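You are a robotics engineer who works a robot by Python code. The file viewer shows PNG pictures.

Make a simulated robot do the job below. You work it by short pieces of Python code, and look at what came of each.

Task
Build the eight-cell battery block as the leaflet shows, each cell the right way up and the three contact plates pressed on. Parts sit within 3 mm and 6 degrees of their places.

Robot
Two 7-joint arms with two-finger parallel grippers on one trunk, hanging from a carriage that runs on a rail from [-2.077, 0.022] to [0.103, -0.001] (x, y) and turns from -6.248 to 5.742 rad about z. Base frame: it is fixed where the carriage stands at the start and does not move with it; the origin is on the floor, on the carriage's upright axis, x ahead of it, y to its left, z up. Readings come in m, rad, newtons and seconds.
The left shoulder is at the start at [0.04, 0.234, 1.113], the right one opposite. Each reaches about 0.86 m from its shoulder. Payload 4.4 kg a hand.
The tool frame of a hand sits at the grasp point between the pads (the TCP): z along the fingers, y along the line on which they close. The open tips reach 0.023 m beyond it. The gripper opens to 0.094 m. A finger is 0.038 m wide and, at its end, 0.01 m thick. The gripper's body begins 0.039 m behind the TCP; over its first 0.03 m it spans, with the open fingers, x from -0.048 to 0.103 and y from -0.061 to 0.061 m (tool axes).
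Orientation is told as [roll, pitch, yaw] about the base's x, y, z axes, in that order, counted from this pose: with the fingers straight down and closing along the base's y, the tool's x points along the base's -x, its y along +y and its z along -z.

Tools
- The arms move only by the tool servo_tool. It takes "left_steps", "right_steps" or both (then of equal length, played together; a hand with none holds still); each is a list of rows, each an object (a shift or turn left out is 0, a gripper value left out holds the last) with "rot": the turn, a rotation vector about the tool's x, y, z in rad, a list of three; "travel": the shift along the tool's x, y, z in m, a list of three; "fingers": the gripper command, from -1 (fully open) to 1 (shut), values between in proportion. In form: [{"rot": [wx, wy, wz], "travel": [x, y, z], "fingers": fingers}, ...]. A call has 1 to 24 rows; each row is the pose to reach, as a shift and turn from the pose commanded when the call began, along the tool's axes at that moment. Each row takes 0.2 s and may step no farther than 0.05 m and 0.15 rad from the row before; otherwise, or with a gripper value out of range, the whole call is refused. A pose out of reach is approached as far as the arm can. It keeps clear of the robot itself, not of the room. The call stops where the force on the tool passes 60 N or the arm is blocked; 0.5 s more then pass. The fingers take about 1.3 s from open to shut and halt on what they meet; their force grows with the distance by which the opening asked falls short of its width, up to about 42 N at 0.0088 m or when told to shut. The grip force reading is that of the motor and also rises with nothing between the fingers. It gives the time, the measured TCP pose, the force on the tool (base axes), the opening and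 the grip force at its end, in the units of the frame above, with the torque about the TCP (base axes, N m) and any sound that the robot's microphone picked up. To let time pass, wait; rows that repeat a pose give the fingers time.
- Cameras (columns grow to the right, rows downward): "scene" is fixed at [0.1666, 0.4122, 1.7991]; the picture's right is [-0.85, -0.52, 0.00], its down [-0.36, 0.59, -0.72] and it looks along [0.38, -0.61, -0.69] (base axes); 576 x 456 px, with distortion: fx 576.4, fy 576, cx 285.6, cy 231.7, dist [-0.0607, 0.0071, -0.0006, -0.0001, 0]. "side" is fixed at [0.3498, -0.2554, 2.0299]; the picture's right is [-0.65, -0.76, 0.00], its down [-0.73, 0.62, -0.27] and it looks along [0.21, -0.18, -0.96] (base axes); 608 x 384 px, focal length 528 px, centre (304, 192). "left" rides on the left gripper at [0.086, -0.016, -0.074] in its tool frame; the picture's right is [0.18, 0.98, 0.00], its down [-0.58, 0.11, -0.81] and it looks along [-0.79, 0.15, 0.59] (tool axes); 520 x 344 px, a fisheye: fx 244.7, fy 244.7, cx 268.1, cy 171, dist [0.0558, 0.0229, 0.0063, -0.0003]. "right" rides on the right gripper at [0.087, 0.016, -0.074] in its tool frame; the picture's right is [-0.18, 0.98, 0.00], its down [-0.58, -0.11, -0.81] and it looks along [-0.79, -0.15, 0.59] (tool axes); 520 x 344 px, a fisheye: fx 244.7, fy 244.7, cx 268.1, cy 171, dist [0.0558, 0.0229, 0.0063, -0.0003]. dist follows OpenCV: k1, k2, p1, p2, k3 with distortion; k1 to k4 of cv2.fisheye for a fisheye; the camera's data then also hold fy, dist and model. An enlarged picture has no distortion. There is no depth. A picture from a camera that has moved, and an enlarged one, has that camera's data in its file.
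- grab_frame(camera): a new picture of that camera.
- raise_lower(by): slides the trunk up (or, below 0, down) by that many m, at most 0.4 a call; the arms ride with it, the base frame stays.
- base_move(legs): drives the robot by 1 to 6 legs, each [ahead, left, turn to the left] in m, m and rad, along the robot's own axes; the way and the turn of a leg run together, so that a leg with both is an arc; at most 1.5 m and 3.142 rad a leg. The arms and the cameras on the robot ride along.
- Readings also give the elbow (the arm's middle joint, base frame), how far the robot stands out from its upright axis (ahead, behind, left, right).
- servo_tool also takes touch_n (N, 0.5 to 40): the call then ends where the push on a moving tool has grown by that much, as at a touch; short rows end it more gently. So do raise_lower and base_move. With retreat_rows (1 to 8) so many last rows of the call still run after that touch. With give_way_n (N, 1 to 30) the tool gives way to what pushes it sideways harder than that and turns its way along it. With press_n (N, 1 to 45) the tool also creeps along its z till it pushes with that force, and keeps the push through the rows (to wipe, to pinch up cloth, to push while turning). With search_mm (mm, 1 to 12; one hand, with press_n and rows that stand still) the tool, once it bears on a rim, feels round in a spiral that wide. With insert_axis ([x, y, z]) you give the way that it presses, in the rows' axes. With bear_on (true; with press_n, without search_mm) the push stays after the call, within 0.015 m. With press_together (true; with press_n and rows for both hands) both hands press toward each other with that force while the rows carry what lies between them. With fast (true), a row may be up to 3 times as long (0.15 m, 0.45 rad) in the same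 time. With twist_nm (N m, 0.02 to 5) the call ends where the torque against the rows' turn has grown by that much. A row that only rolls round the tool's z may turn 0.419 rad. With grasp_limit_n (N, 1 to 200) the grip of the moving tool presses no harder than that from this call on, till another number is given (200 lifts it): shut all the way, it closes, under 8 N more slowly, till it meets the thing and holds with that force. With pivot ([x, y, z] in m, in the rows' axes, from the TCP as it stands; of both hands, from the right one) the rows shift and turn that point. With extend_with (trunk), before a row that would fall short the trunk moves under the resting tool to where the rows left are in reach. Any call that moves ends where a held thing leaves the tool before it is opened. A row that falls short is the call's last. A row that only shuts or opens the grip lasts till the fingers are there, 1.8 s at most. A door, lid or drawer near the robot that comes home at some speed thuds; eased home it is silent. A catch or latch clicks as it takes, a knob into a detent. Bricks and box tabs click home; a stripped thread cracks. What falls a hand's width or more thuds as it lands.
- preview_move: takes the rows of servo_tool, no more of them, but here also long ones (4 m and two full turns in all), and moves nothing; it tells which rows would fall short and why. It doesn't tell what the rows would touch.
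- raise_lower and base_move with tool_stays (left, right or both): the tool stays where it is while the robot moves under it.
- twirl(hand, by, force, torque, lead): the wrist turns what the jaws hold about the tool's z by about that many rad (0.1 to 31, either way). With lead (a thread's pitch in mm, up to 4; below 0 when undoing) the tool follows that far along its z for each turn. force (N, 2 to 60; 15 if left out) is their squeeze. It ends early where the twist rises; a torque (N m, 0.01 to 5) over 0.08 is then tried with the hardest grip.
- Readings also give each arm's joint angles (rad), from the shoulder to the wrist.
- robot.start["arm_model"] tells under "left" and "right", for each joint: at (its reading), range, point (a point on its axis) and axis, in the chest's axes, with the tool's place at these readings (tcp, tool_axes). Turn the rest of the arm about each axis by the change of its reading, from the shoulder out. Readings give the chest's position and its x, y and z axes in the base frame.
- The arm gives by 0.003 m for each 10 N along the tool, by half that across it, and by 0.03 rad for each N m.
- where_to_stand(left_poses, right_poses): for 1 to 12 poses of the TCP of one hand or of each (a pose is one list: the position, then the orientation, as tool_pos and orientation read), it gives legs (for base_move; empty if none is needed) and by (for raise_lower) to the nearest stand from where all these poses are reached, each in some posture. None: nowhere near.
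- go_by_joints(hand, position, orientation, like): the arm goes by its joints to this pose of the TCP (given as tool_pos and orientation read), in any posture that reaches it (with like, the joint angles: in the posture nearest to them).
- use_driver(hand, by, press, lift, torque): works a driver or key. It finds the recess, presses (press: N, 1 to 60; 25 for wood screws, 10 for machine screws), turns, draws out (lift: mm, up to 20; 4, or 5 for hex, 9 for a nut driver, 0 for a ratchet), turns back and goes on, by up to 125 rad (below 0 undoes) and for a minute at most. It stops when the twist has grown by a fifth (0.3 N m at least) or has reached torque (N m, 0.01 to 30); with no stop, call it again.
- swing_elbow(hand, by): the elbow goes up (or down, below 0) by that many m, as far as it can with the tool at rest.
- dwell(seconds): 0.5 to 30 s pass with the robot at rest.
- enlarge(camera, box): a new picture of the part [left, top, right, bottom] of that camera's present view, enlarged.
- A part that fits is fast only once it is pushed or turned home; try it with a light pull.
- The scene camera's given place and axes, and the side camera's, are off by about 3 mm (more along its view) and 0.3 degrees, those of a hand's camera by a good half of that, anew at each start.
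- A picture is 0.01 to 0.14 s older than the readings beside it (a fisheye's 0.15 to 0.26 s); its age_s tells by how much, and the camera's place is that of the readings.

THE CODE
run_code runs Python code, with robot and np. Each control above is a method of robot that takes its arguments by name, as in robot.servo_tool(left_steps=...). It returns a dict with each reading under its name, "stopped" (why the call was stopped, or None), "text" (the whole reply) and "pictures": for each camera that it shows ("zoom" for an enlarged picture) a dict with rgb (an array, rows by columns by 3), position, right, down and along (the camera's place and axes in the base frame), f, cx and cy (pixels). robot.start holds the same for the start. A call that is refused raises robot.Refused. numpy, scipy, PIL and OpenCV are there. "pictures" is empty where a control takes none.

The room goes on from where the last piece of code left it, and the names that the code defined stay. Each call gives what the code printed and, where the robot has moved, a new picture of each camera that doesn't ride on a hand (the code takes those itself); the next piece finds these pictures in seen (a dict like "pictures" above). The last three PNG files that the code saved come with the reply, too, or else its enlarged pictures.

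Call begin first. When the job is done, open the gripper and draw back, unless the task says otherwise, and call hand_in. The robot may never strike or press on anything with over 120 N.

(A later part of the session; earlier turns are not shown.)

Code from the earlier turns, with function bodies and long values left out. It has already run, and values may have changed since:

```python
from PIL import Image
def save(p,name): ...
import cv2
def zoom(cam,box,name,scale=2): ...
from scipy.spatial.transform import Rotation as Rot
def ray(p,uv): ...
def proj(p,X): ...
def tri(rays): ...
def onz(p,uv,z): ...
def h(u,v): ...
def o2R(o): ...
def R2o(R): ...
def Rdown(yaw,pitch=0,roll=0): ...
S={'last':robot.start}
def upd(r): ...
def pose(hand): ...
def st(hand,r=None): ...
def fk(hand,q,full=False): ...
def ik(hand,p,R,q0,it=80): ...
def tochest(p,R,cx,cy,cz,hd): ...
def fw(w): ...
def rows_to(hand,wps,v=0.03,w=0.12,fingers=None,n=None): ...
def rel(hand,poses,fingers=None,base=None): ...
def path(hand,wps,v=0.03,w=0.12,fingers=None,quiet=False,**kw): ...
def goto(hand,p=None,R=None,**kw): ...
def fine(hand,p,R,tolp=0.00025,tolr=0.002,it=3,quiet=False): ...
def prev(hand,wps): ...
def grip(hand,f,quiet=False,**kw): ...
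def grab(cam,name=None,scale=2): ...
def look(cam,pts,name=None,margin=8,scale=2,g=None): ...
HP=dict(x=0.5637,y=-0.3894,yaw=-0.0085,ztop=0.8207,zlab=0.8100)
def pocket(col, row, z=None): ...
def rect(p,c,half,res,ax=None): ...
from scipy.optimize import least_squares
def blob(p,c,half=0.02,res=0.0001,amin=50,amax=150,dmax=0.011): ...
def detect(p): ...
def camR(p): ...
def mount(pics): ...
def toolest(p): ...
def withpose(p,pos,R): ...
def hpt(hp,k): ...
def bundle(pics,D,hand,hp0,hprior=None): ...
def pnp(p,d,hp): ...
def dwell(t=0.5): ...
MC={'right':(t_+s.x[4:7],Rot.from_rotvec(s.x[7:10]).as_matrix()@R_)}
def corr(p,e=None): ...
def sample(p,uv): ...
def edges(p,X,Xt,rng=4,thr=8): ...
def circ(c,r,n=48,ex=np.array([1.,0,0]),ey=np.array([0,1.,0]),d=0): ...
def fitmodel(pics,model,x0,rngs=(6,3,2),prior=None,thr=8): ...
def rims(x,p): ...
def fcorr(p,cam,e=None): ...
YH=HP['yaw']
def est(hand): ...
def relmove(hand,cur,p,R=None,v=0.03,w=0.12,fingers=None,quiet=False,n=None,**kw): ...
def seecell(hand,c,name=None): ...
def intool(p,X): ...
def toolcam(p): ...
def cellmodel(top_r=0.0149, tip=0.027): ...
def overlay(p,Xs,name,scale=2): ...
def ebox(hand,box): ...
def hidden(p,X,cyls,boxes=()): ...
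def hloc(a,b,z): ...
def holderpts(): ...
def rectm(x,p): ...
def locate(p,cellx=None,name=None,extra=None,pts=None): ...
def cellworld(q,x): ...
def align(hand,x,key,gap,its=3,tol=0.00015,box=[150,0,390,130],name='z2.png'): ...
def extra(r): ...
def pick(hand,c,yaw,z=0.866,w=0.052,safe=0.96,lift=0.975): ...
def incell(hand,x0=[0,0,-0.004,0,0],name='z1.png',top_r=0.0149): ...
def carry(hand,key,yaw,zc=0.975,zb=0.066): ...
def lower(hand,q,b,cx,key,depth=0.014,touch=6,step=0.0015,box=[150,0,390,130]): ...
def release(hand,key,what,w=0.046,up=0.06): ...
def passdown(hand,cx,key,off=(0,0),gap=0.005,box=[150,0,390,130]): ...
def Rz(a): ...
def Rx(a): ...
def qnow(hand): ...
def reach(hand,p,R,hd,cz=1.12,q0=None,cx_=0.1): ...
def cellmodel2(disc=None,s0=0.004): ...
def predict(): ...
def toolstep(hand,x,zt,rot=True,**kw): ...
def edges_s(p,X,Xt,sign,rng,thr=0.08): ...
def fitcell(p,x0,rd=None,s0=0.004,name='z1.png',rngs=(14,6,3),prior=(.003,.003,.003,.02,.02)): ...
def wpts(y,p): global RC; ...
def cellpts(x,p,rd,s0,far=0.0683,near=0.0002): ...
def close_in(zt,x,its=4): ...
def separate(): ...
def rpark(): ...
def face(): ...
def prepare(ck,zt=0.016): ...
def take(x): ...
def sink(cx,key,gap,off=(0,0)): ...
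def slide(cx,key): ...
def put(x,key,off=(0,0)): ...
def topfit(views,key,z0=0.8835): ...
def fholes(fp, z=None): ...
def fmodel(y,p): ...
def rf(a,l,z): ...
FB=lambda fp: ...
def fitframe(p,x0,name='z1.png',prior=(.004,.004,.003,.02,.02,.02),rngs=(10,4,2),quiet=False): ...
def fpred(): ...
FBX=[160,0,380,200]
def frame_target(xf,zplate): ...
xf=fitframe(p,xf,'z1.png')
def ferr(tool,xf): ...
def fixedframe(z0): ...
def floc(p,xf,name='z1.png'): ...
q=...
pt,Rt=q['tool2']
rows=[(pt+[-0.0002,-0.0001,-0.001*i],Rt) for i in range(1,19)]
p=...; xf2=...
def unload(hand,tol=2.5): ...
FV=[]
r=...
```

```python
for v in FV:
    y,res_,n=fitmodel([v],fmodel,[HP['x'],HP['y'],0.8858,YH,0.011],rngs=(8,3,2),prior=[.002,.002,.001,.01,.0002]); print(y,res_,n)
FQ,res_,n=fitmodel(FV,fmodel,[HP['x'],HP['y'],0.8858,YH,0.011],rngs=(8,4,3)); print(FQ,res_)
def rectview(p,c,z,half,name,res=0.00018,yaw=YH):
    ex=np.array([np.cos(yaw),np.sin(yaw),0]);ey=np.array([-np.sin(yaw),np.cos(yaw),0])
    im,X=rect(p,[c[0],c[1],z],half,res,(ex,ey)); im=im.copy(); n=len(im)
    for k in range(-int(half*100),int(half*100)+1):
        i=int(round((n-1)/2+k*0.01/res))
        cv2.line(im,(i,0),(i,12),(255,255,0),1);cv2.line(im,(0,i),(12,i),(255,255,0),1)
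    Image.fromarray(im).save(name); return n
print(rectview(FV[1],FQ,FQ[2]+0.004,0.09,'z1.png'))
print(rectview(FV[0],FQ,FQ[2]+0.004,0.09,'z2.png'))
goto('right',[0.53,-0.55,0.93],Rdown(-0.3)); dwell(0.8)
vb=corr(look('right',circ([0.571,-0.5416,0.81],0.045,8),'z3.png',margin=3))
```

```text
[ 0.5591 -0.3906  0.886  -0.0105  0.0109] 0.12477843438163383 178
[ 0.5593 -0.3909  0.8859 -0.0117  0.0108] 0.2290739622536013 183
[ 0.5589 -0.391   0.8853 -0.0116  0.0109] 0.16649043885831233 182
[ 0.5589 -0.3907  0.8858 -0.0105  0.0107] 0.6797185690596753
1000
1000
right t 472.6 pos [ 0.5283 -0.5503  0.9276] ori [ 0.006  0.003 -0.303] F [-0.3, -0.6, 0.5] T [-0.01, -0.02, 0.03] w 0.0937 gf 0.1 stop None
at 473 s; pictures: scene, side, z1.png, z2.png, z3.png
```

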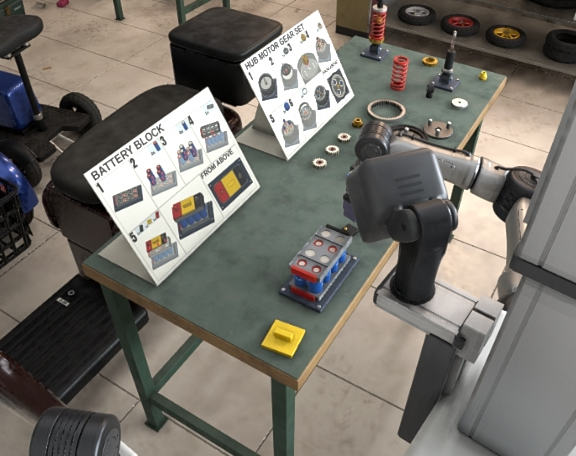

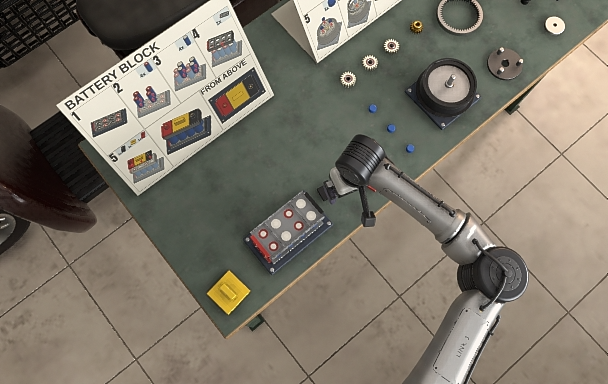

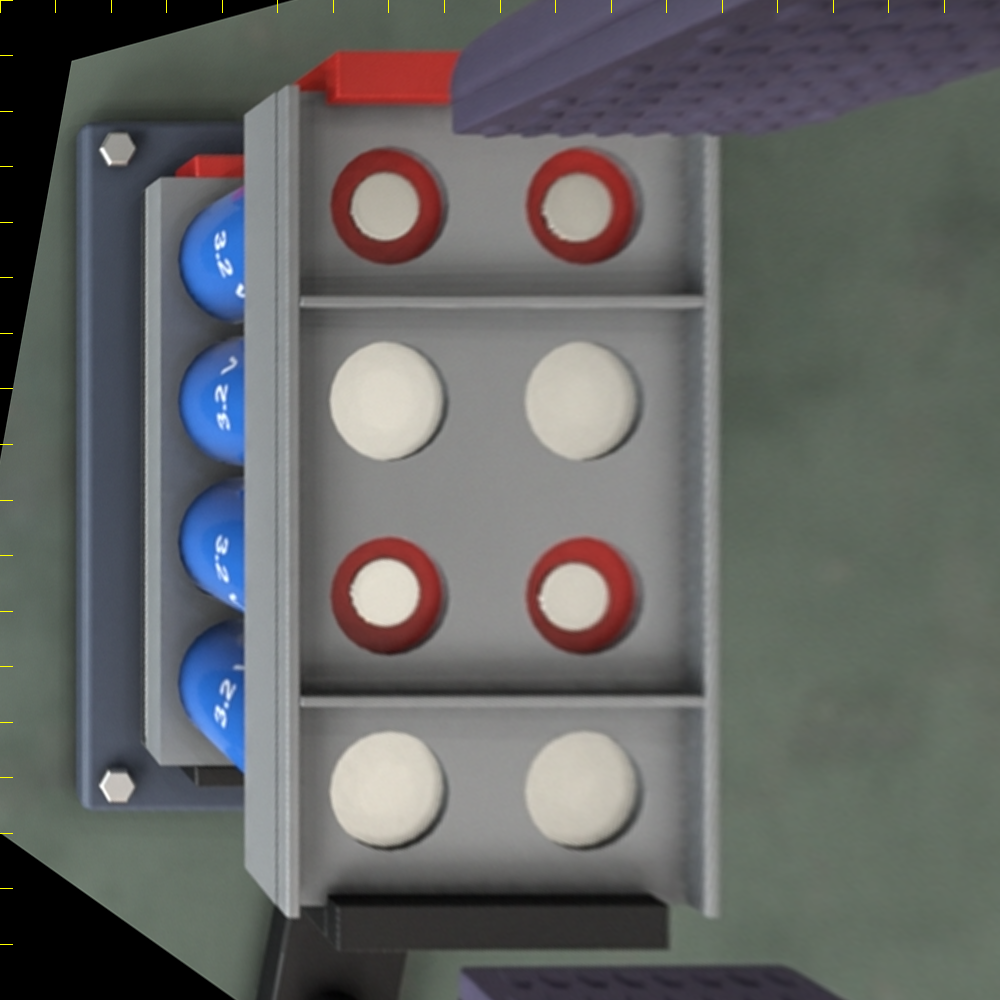

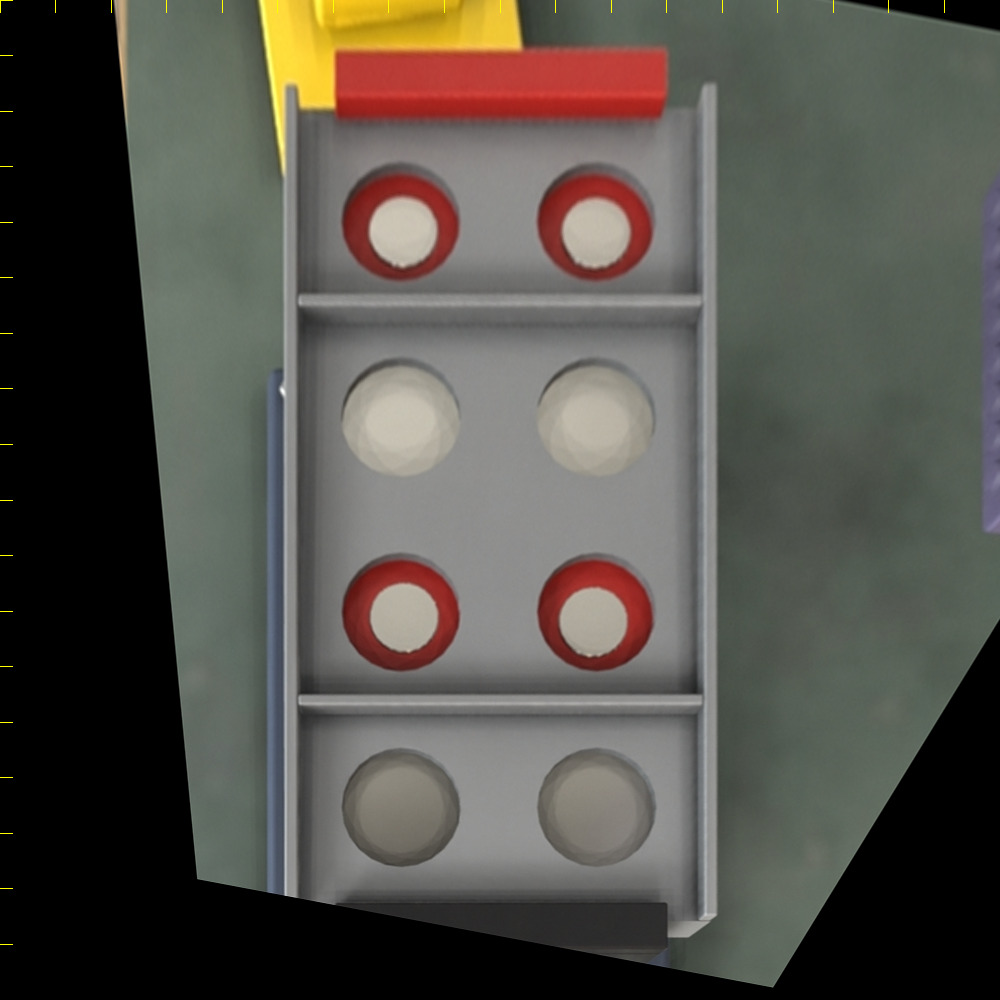

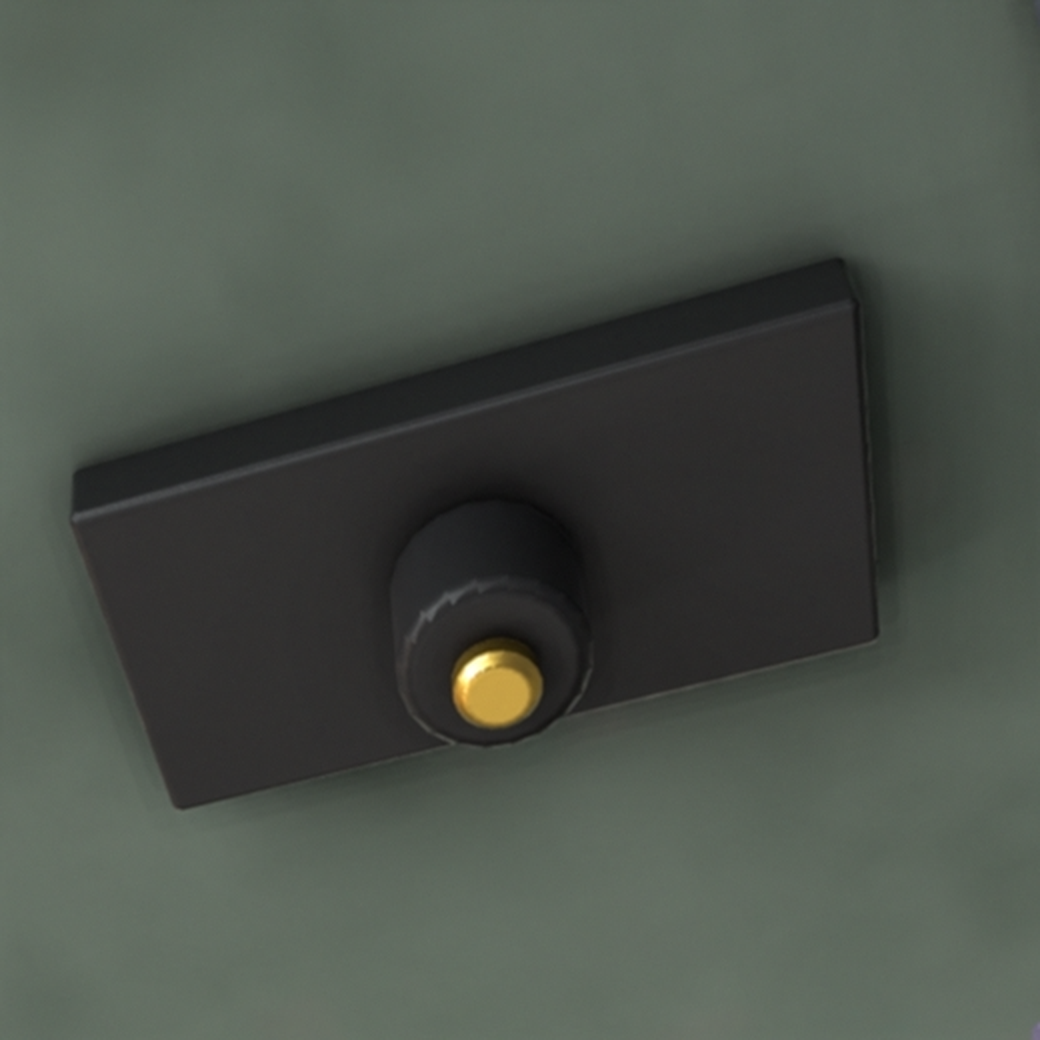

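```python
FQ=np.array([0.5591,-0.3908,0.8858,-0.011])
print([onz(vb,h(*uv),0.800) for uv in [(76,468),(842,258)]])
for zt in (0.807,0.808,0.809):
    C=np.array([onz(vb,h(*uv),zt) for uv in [(71,520),(856,302),(879,639),(177,809)]]); print(zt,C[:2,:2].ravel(),np.linalg.norm(C-np.roll(C,-1,0),axis=1)*1000,C.mean(0))
goto('right',[0.555,-0.585,0.93],Rdown(1.3)); dwell(0.8)
vb2=corr(look('right',circ([0.571,-0.5416,0.81],0.045,8),'z1.png',margin=3))
goto('right',[0.51,-0.66,0.92],Rdown(0.35)); dwell(0.8)
vr=corr(look('right',circ([0.5254,-0.644,0.81],0.045,8),'z2.png',margin=3))
```

```text
[array([ 0.547 , -0.5747,  0.8   ]), array([ 0.5614, -0.5052,  0.8   ])]
0.807 [ 0.5478 -0.5755  0.5618 -0.5053] [71.5618 33.9281 71.6896 33.6897] [ 0.5714 -0.5436  0.807 ]
0.808 [ 0.5473 -0.5751  0.5612 -0.5053] [71.2012 33.7572 71.3283 33.52  ] [ 0.5708 -0.5434  0.808 ]
0.809 [ 0.5469 -0.5748  0.5607 -0.5053] [70.8406 33.5862 70.9671 33.3502] [ 0.5702 -0.5433  0.809 ]
right t 476.5 pos [ 0.5565 -0.582   0.9306] ori [-0.001  0.002  1.3  ] F [-0.4, 0.5, -0.9] T [-0.02, 0.01, 0.0] w 0.0937 gf 0.1 stop None
right t 479.3 pos [ 0.5079 -0.66    0.9199] ori [0.    0.002 0.345] F [-0.7, -0.1, -0.1] T [-0.01, 0.0, 0.01] w 0.0937 gf 0.0 stop None
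at 480 s; pictures: scene, side, z1.png, z2.png
```

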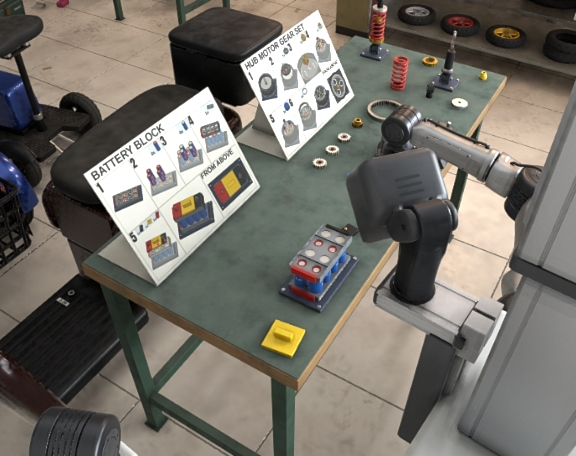

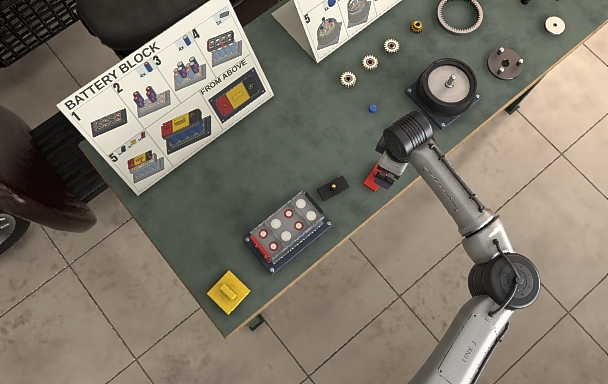

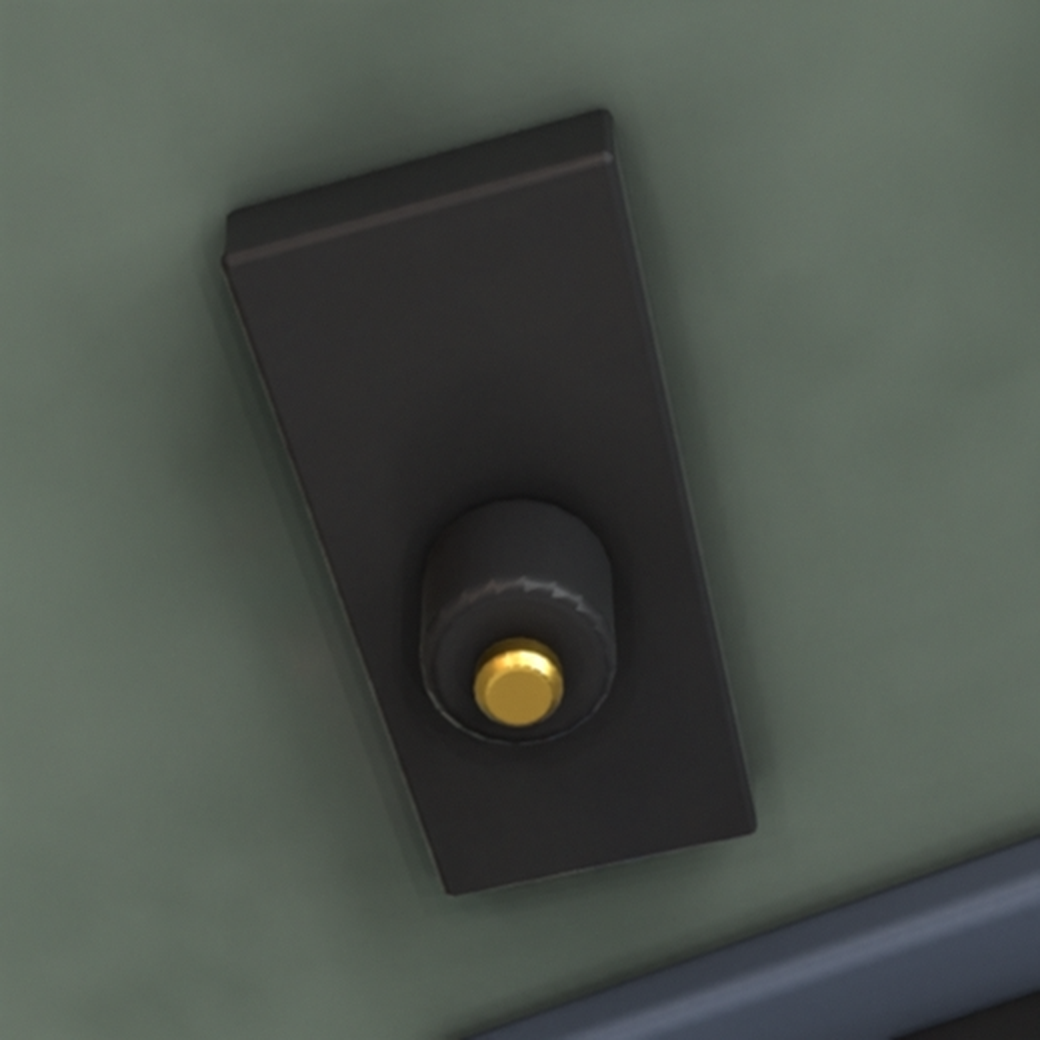

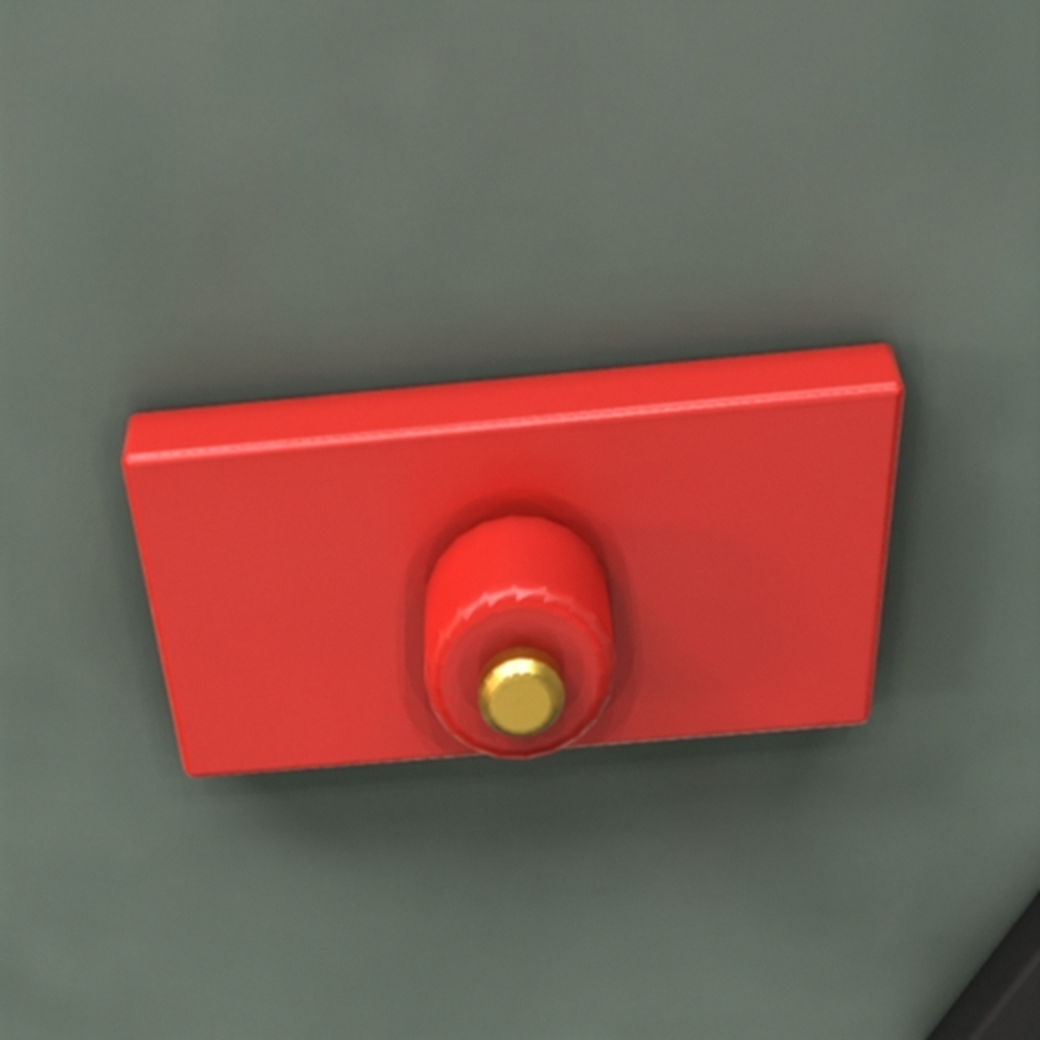

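```python
def boxsil(p,c,R,dims,rr=0.0007,n=24,inner=False):
    """silhouette points of a rounded box; c centre, R axes, dims full sizes"""
    hd=np.array(dims)/2-rr; o=R.T@(np.array(p['position'])-c); X=[];Xt=[]
    for ax in range(3):
        i,j=[k for k in range(3) if k!=ax]
        if ax==2: continue
        for si in(-1,1):
            for sj in(-1,1):
                fi=si*o[i]>hd[i]; fj=sj*o[j]>hd[j]
                if fi==fj: continue
                e=np.zeros(3);e[i]=si*hd[i];e[j]=sj*hd[j]; d=o-e; d[ax]=0; d/=np.linalg.norm(d)
                nn=np.zeros(3); nn[i]=-d[j]; nn[j]=d[i]
                if nn[i]*si+nn[j]*sj<0: nn=-nn
                for t in np.linspace(-hd[ax]+0.002,hd[ax]-0.002,n):
                    q=e+rr*nn; q[ax]=t; X.append(q.copy()); q[ax]+=0.001; Xt.append(q)
    return c+np.array(X)@R.T,c+np.array(Xt)@R.T
def fitplate_world(p,c,yaw,dims,free=False,name=None,rngs=(12,5,2)):
    if free: m=lambda y,p_:boxsil(p_,np.array([y[0],y[1],0.8+y[5]/2]),Rz(y[2]),y[3:6]); x0=[c[0],c[1],yaw,*dims]; pr=[.003,.003,.05,.002,.002,.0003]
    else: m=lambda y,p_:boxsil(p_,np.array([y[0],y[1],0.8+dims[2]/2]),Rz(y[2]),dims); x0=[c[0],c[1],yaw]; pr=[.003,.003,.05]
    y,res_,n=fitmodel([p],m,x0,rngs=rngs,prior=pr)
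    if name: overlay(p,[proj(p,m(y,p)[0])],name)
    print(np.round(y,5),round(res_,2),n); return y
DE=[0.0718,0.034,0.008]
yb=fitplate_world(vb,[0.5708,-0.5434],1.374,DE,True,'z1.png')
yb2=fitplate_world(vb2,[0.5708,-0.5434],1.374,DE,True,'z2.png')
C=np.array([onz(vr,h(*uv),0.808) for uv in [(124,460),(903,386),(869,722),(188,777)]]); print(C,C.mean(0))
d=C[1]-C[0]
yr=fitplate_world(vr,C.mean(0),np.arctan2(d[1],d[0]),DE,True,'z3.png')
for v,uv in ((vb,(498,692)),(vb2,(518,692))): print(tri([ray(v,h(*uv)),(np.array([yb[0],yb[1],0]),np.array([0,0,1.]))]))
for v,uv in ((vb,(494,665)),(vb2,(518,665))): print(tri([ray(v,h(*uv)),(np.array([yb[0],yb[1],0]),np.array([0,0,1.]))]))
print(np.linalg.norm(onz(vb2,h(421,665),0.822)-onz(vb2,h(616,665),0.822)))
```

```text
[ 0.5707 -0.5435  1.3728  0.0718  0.0346  0.008 ] 0.12 95
[ 0.5718 -0.5425  1.3704  0.072   0.0338  0.008 ] 0.08 102
[[ 0.518  -0.6831  0.808 ]
 [ 0.4999 -0.614   0.808 ]
 [ 0.5326 -0.6053  0.808 ]
 [ 0.5506 -0.6746  0.808 ]] [ 0.5253 -0.6442  0.808 ]
[ 0.5253 -0.6444  1.8246  0.0722  0.0348  0.008 ] 0.07 102
(array([ 0.5707, -0.5435,  0.8259]), [np.float64(1.9232112558145802e-05), np.float64(1.9232112558136756e-05)])
(array([ 0.5709, -0.5436,  0.8279]), [np.float64(0.00018587162896308823), np.float64(0.00018587162896306527)])
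(array([ 0.5707, -0.5435,  0.8217]), [np.float64(1.9956459596474283e-06), np.float64(1.9956459596333316e-06)])
(array([ 0.5709, -0.5436,  0.8239]), [np.float64(0.00017326530833180378), np.float64(0.00017326530833170192)])
0.01787804525339628
at 480 s; pictures: z1.png, z2.png, z3.png
```

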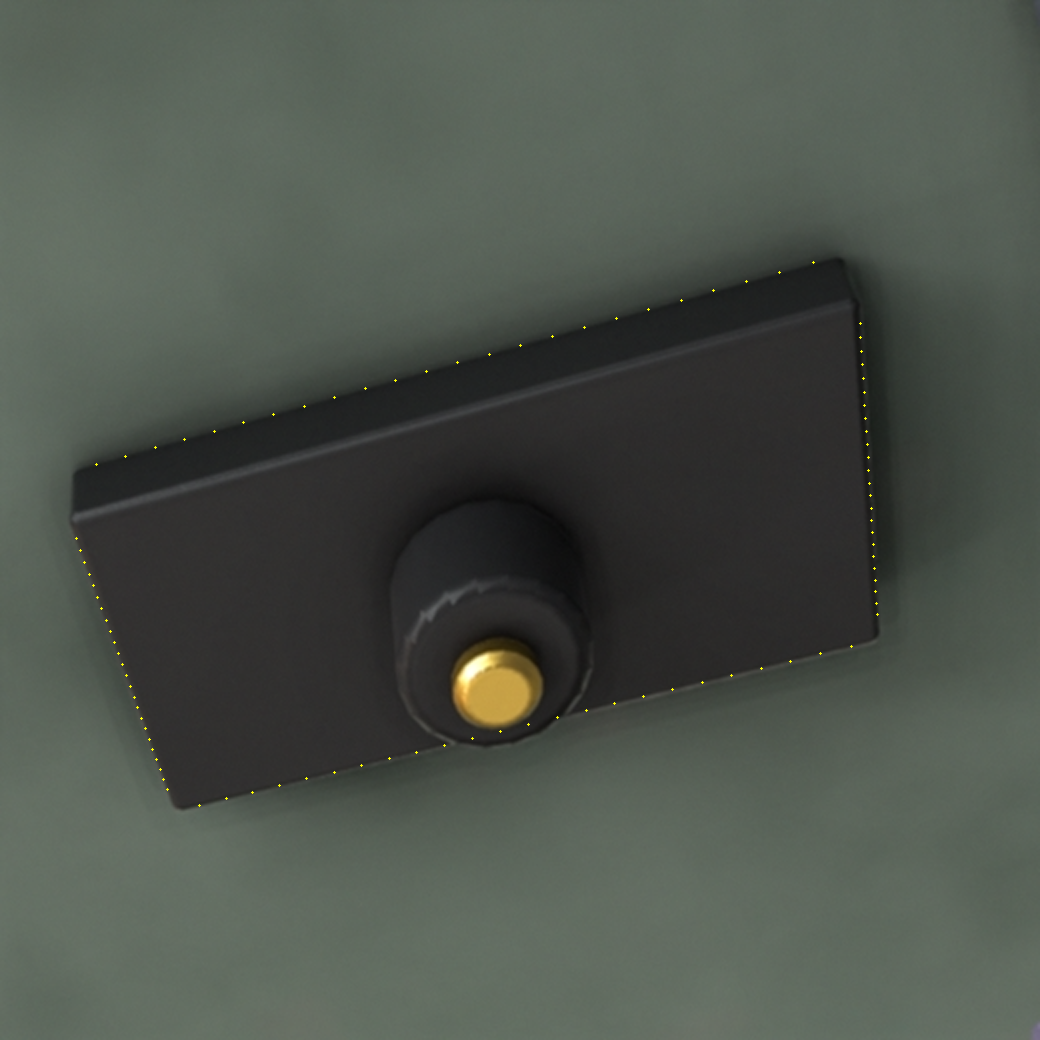

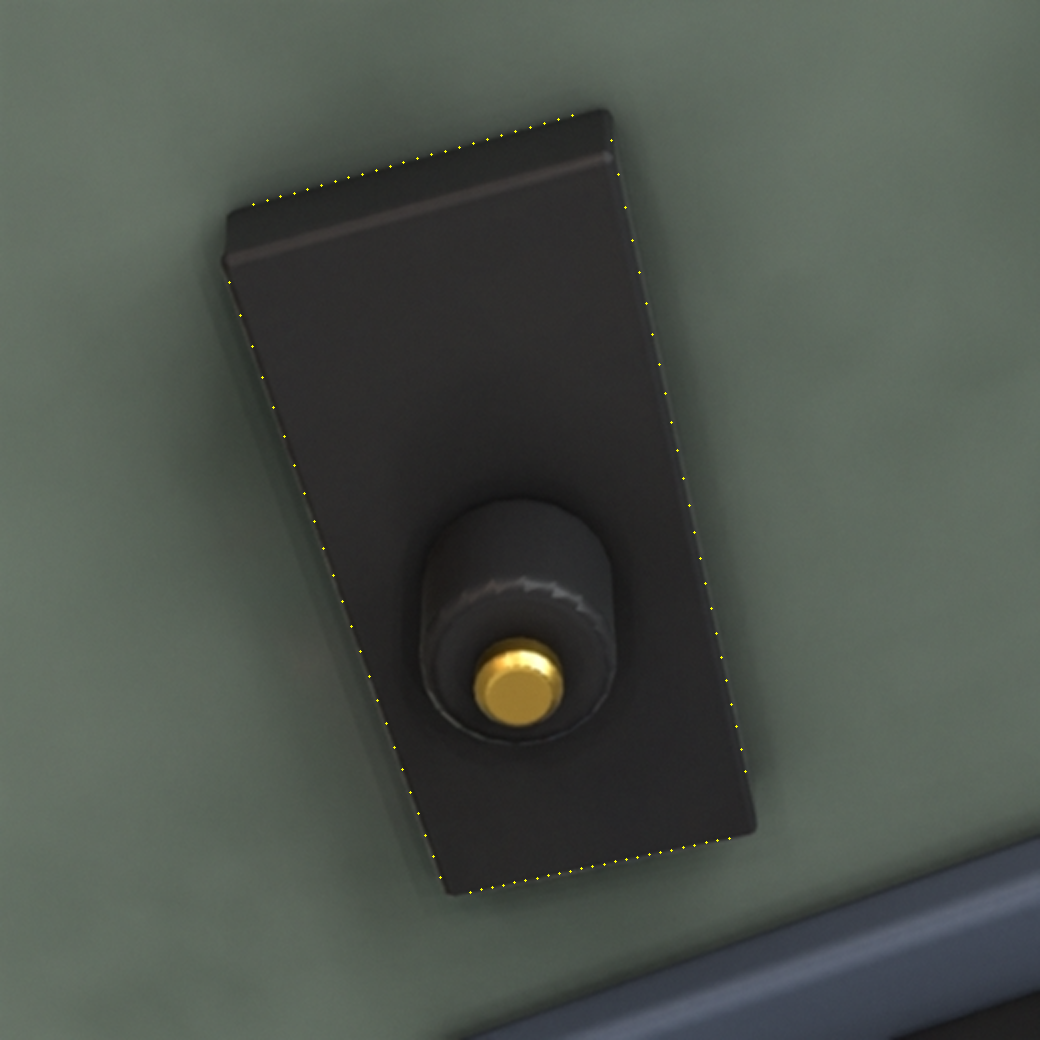

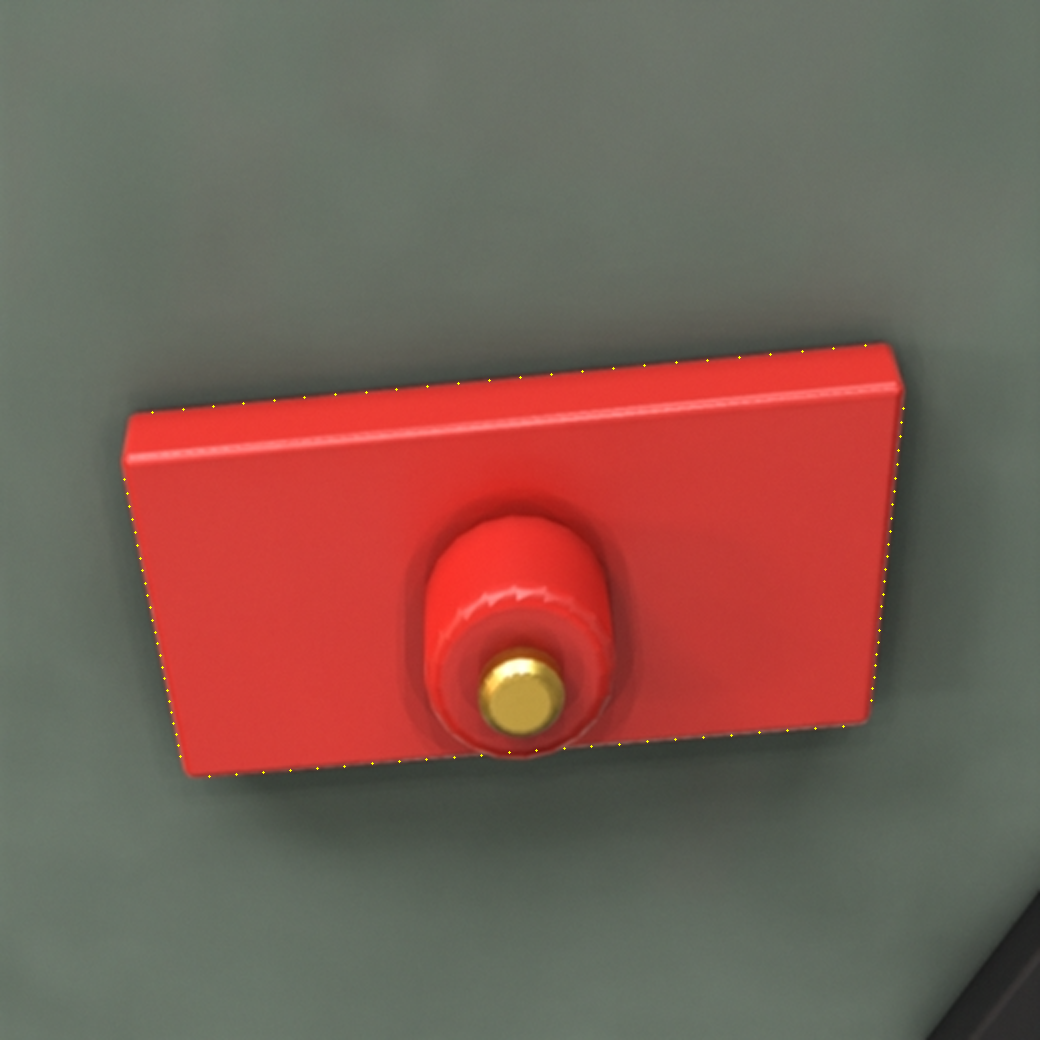

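```python
DE=[0.0719,0.0339,0.008]
I0=(np.zeros(3),np.eye(3))
def fingerboxes(tool,w):
    return [(tool,np.array([-0.0205,w-0.0012,-0.04]),np.array([0.0205,w+0.016,0.0243])),(tool,np.array([-0.0205,-w-0.016,-0.04]),np.array([0.0205,-w+0.0012,0.0243])),(tool,np.array([-0.05,-0.065,-0.1]),np.array([0.035,0.065,-0.036]))]
def fitplate(p,x0,dims,name='z1.png',prior=(.003,.003,.001,.003,.003,.03),rngs=(12,5,2),post='post',quiet=False):
    """plate centre and rotvec in the tool frame (nominal: long axis along tool x)"""
    q=toolcam(p); x=np.array(x0,float); xi=x.copy(); w=S['last'][p['cam']+'_gripper_width']/2
    M=lambda y:boxsil(q,y[:3],Rot.from_rotvec(y[3:]).as_matrix(),dims,n=40)
    for rng in rngs:
        X,Xt=M(x); uv=proj(q,X); bx=fingerboxes(I0,w); cyl=[]
        if post=='post': cyl=[(x[:3]-[0,0,0.004],np.array([0,0,-1.]),0.019,0.0102)]
        else: bx.append((I0,x[:3]+[-0.0215,-0.0075,-0.02],x[:3]+[0.0215,0.0075,-0.004]))
        ok=~hidden(q,X,cyl,bx)&(uv>8).all(1)&(uv<512).all(1)
        U,N,g=edges(q,X,Xt,rng,6); g&=ok
        def f(y):
            Y=M(y)[0]
            if len(Y)!=len(U): return np.full(g.sum()+6,50.)
            d=((proj(q,Y)-U)*N).sum(1)[g]; return np.r_[np.sign(d)*np.sqrt(np.log1p((d/0.6)**2))*0.6/1.0,(y-xi)/np.array(prior)]
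        s=least_squares(f,x,x_scale=1e-3); x=s.x
    if name: overlay(q,[proj(q,M(x)[0][g])],name)
    if not quiet: print('plate in tool',np.round(x*1000,2),round(float(np.median(np.abs(s.fun[:-6]))),2),int(g.sum()))
    return x
def ppred(c,yaw):
    (pt,Rt),g=est('right'); return np.r_[Rt.T@(np.array([c[0],c[1],0.804])-pt),Rot.from_matrix(Rt.T@Rdown(yaw)).as_rotvec()]
PB=[180,15,360,175]
def plate_down(c,yaw,dims,w,post='post',box=PB,safe=0.96):
    p0,_=pose('right'); R=Rdown(yaw)
    r=path('right',[([p0[0],p0[1],max(p0[2],safe)],None),([c[0],c[1],safe],R)],fingers=fw(w),quiet=True); extra(r)
    if r['stopped']: return None
    r=goto('right',[c[0],c[1],0.862],R,v=0.012,touch_n=4,quiet=True); extra(r); dwell(0.7)
    if r['stopped']: return None
    x0=ppred(c,yaw); x=fitplate(ebox('right',[box[0],0,box[2],box[3]-25]),x0,dims,post=post,rngs=(16,6,2)); print('  pred',np.round(x0*1000,2))
    if np.abs(x[:2]-x0[:2]).max()>0.004: return None
    for i in range(4):
        tz=0.0283   # plate centre in the tool: tips 1.3 mm above its top
        if i and abs(x[0])<0.001 and abs(x[1]+0.00045)<0.001 and abs(x[2]-tz)<0.0007 and np.abs(x[3:5]).max()<0.007: break
        rv=x[3:]*(np.abs(x[3:])>0.005)
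        r=relmove('right',I0,[x[0],x[1]+0.00045,x[2]-tz],Rot.from_rotvec(rv).as_matrix(),v=0.005,touch_n=4,quiet=True); extra(r); dwell(0.7)
        x0=ppred(c,yaw); x=fitplate(ebox('right',box),x0,dims,post=post); print('  pred',np.round(x0*1000,2))
    return x
xb=plate_down([0.571,-0.543],1.372,DE,0.046,safe=0.94)
zoom('side',[280,150,380,240],'z2.png');
```

```text
plate in tool [ 0.67 -0.63 58.13 -2.69 -1.2  -0.6 ] 0.08 160
  pred [ 0.8   0.29 58.09 -1.97 -4.37 -2.07]
plate in tool [-1.15  0.91 27.62 -2.79 -0.13 -1.9 ] 0.12 160
  pred [-1.13  1.66 27.45 -0.94 -3.87 -1.98]
plate in tool [ 0.07 -0.57 27.8  -3.36 -1.91 -1.96] 0.11 160
  pred [ 0.22 -0.09 27.86 -2.14 -3.99 -2.67]
at 490 s; pictures: scene, side, z1.png, z2.png
```

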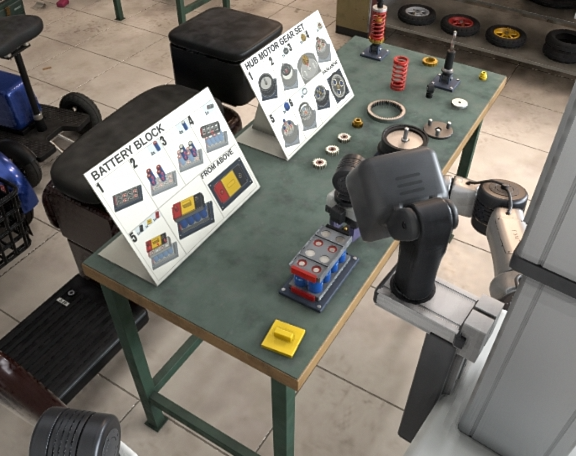

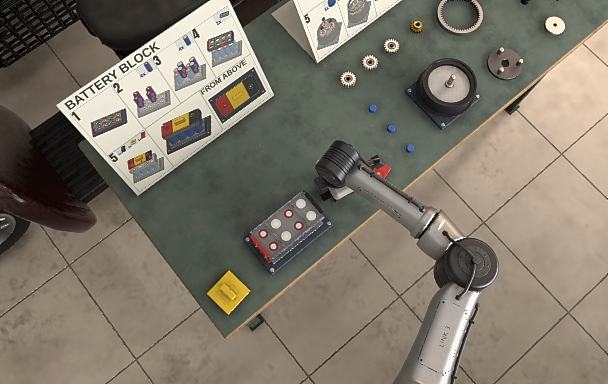

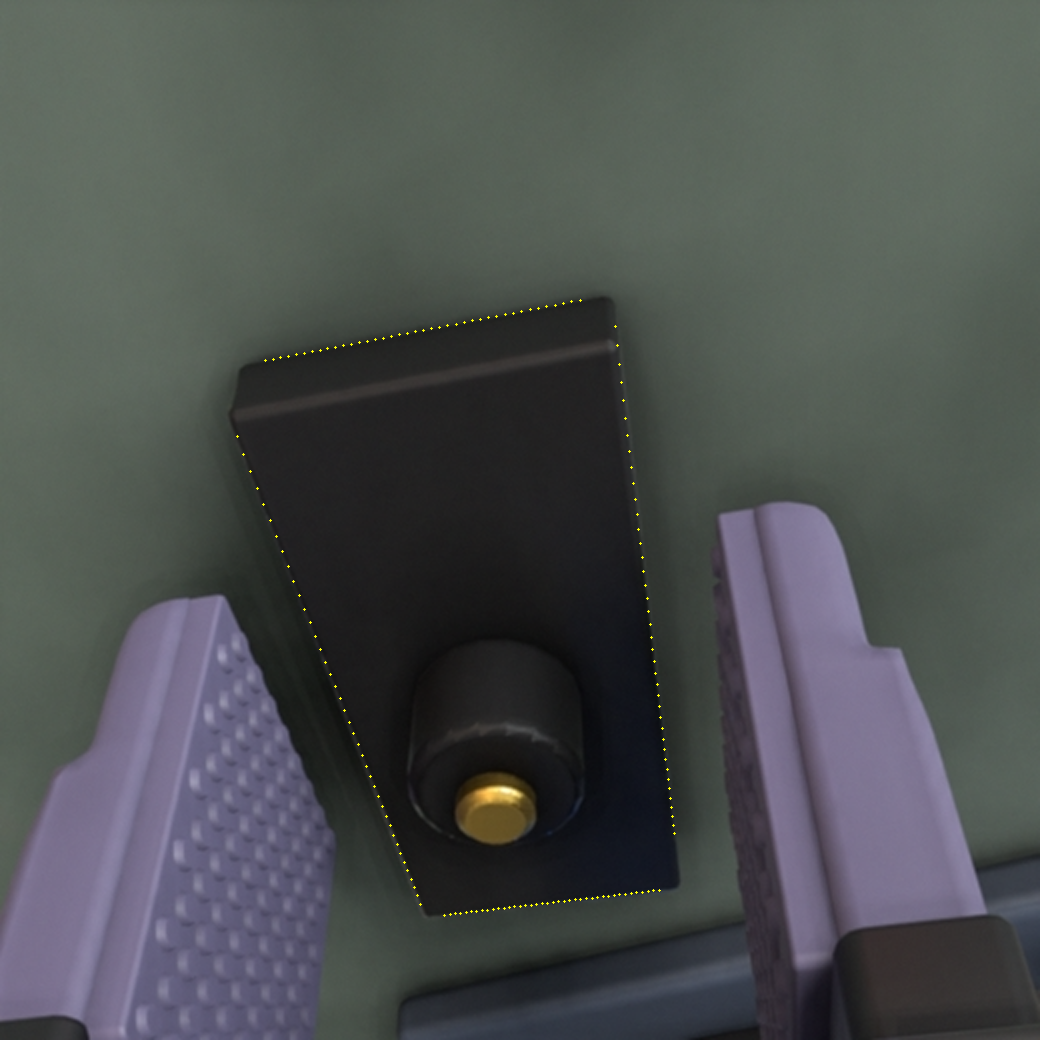

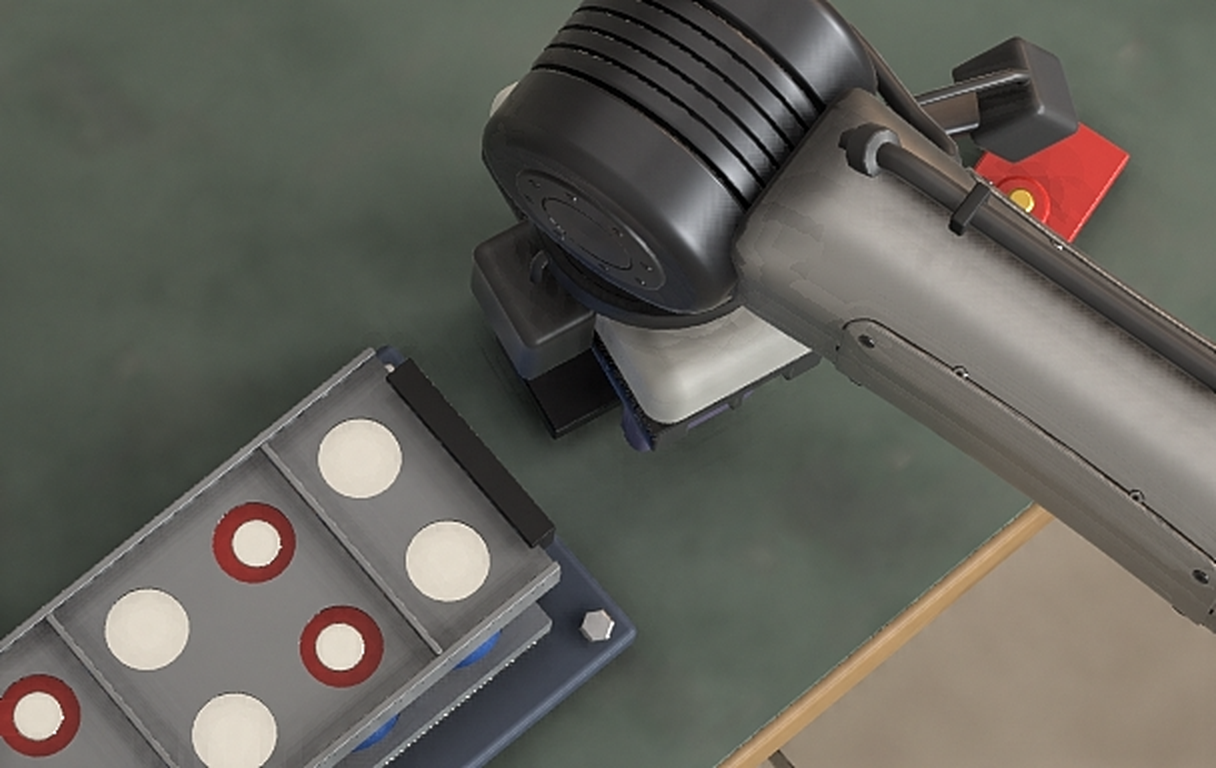

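```python
def floc3(a,b,z):
    c,s=np.cos(FQ[3]),np.sin(FQ[3]); return np.array([FQ[0]+c*a-s*b,FQ[1]+s*a+c*b,FQ[2]+z])
ON={}
def framepts(p):
    X=[];Xt=[]; cam=np.array(p['position'])
    for b in(0.054,0.018,-0.018,-0.054):
        if ('black' in ON and b<-0.04) or ('yellow' in ON and abs(b)<0.04) or ('red' in ON and b>0.04): continue
        for a in(-0.018,0.018):
            c=floc3(a,b,0); d=cam-c; p0=np.arctan2(d[1],d[0])
            for ph in p0+np.linspace(-1.7,1.7,24):
                X.append(c+0.01095*np.array([np.cos(ph),np.sin(ph),0]));Xt.append(c+0.01095*np.array([np.cos(ph+.02),np.sin(ph+.02),0]))
    return np.array(X).reshape(-1,3),np.array(Xt).reshape(-1,3)
def flocate(p,xp,dims,name='z2.png',more=None):
    q=corr(p); pt,Rt=q['tool2']; tc,Rc=MC['right']; X,Xt=framepts(q)
    if more is not None: A,B=more(q); X=np.vstack([X,A]);Xt=np.vstack([Xt,B])
    w=S['last']['right_gripper_width']/2; bx=fingerboxes((pt,Rt),w)
    Rf=Rz(FQ[3]); 
    for sg in(-1,1): bx.append(((floc3(sg*0.0377,0,0),Rf),np.array([-0.0013,-0.075,0]),np.array([0.0013,0.075,0.0038])))
    if xp is not None: bx.append(((pt+Rt@xp[:3],Rt@Rot.from_rotvec(xp[3:]).as_matrix()),-np.array(dims)/2-0.0015,np.array(dims)/2+0.0015))
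    uv=proj(q,X); ok=~hidden(q,X,[],bx)&(uv>8).all(1)&(uv<512).all(1); X,Xt=X[ok],Xt[ok]; e=np.zeros(6)
    for rng in (8,4,2):
        U,N,g=edges(corr(p,e),X,Xt,rng,8)
        def f(y):
            R2=Rot.from_rotvec(y[3:]).as_matrix()@Rt
            d=((proj(withpose(p,pt+y[:3]+R2@tc,R2@Rc),X)-U)*N).sum(1)[g]
            return np.r_[np.sign(d)*np.sqrt(np.log1p((d/0.6)**2))*0.8,y[:3]/0.0007,y[3:]/0.002]
        s=least_squares(f,e,x_scale=1e-3); e=s.x
    q=corr(p,e); q['fit']=(np.round(e*1000,2),round(float(np.median(np.abs(s.fun[:-6]))),2),int(g.sum()))
    if name: overlay(q,[proj(q,X[g])],name)
    return q
def perr(tool,xp,b,yaw):
    pt,Rt=tool; c=pt+Rt@xp[:3]; Rp=Rt@Rot.from_rotvec(xp[3:]).as_matrix()
    return c-floc3(0,b,0.004),Rot.from_matrix(Rp@Rdown(yaw).T).as_rotvec()
def palign(xp,dims,b,yaw,hgt,box,its=4,tol=0.0004,more=None):
    for i in range(its+1):
        q=flocate(ebox('right',box),xp,dims,more=more); d,rv=perr(q['tool2'],xp,b,yaw); pt,Rt=q['tool2']
        print('err',np.round(d*1000,2),np.round(rv*1000,1),q['fit'])
        if i==its or (np.abs(d[:2]).max()<tol and abs(d[2]-hgt)<0.0009 and np.abs(rv).max()<0.0055): break
        dR=Rot.from_rotvec(-0.7*rv*(np.abs(rv)>0.0045)).as_matrix(); c=pt+Rt@xp[:3]
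        gain=0.75 if np.abs(d[:2]).max()<0.0015 else 1
        r=relmove('right',(pt,Rt),c-[gain*d[0],gain*d[1],d[2]-hgt]+dR@(pt-c),dR@Rt,v=0.004,touch_n=3,quiet=True); extra(r); dwell(0.7)
    return q,d
def plate_up(xp,dims,wexp,b,yaw,post='post',box=PB,away=(0,0)):
    r=grip('right',1); extra(r); dwell(0.5)
    if abs(r['right_gripper_width']-wexp)>0.003: return None
    p0,_=pose('right')
    r=path('right',[(p0+[0,0,0.01],None),(p0+[away[0],away[1],0.04],None),([p0[0]+away[0],p0[1]+away[1],0.965],None)],v=0.015,quiet=True); extra(r)
    if r['stopped']: return None
    dwell(0.6); xp=fitplate(ebox('right',box),xp,dims,post=post,prior=(.001,.002,.0004,.003,.003,.02))
    Rt=Rdown(yaw)@Rot.from_rotvec(xp[3:]).as_matrix().T; pt=floc3(0,b,0.004)-Rt@xp[:3]
    r=path('right',[([pt[0],pt[1],0.965],Rt),(pt+[0,0,0.014],Rt)],v=0.015,w=0.1); extra(r); dwell(0.8)
    return xp
xb=plate_up(xb,DE,0.017,-0.0545,FQ[3],away=(0,-0.01))
FB2=[150,0,400,190]
if xb is not None: q,d=palign(xb,DE,-0.0545,FQ[3],0.0065,FB2)
```

```text
right t 491.3 pos [ 0.5715 -0.543   0.8321] ori [-0.002  0.005  1.369] F [0.8, 0.7, 0.6] T [0.04, -0.01, 0.02] w 0.0166 gf 41.8 stop None
plate in tool [ 0.23 -0.31 27.55 -3.55  0.54 -0.34] 0.03 72
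right t 498.8 pos [ 0.5584 -0.4455  0.93  ] ori [ 0.003  0.007 -0.006] F [0.3, -0.2, -0.4] T [0.0, -0.02, -0.02] w 0.0166 gf 42.2 stop None
err [ 0.56 -0.58 13.11] [6.7 6.2 3.5] (array([ 1.22, -0.41,  0.17,  0.06, -0.09, -1.14]), 0.12, 69)
err [0.11 0.38 6.43] [-0.6  1.8  4.4] (array([ 0.25,  0.22, -1.03, -0.27,  0.44, -1.15]), 0.18, 69)
at 501 s; pictures: scene, side, z1.png, z2.png
```

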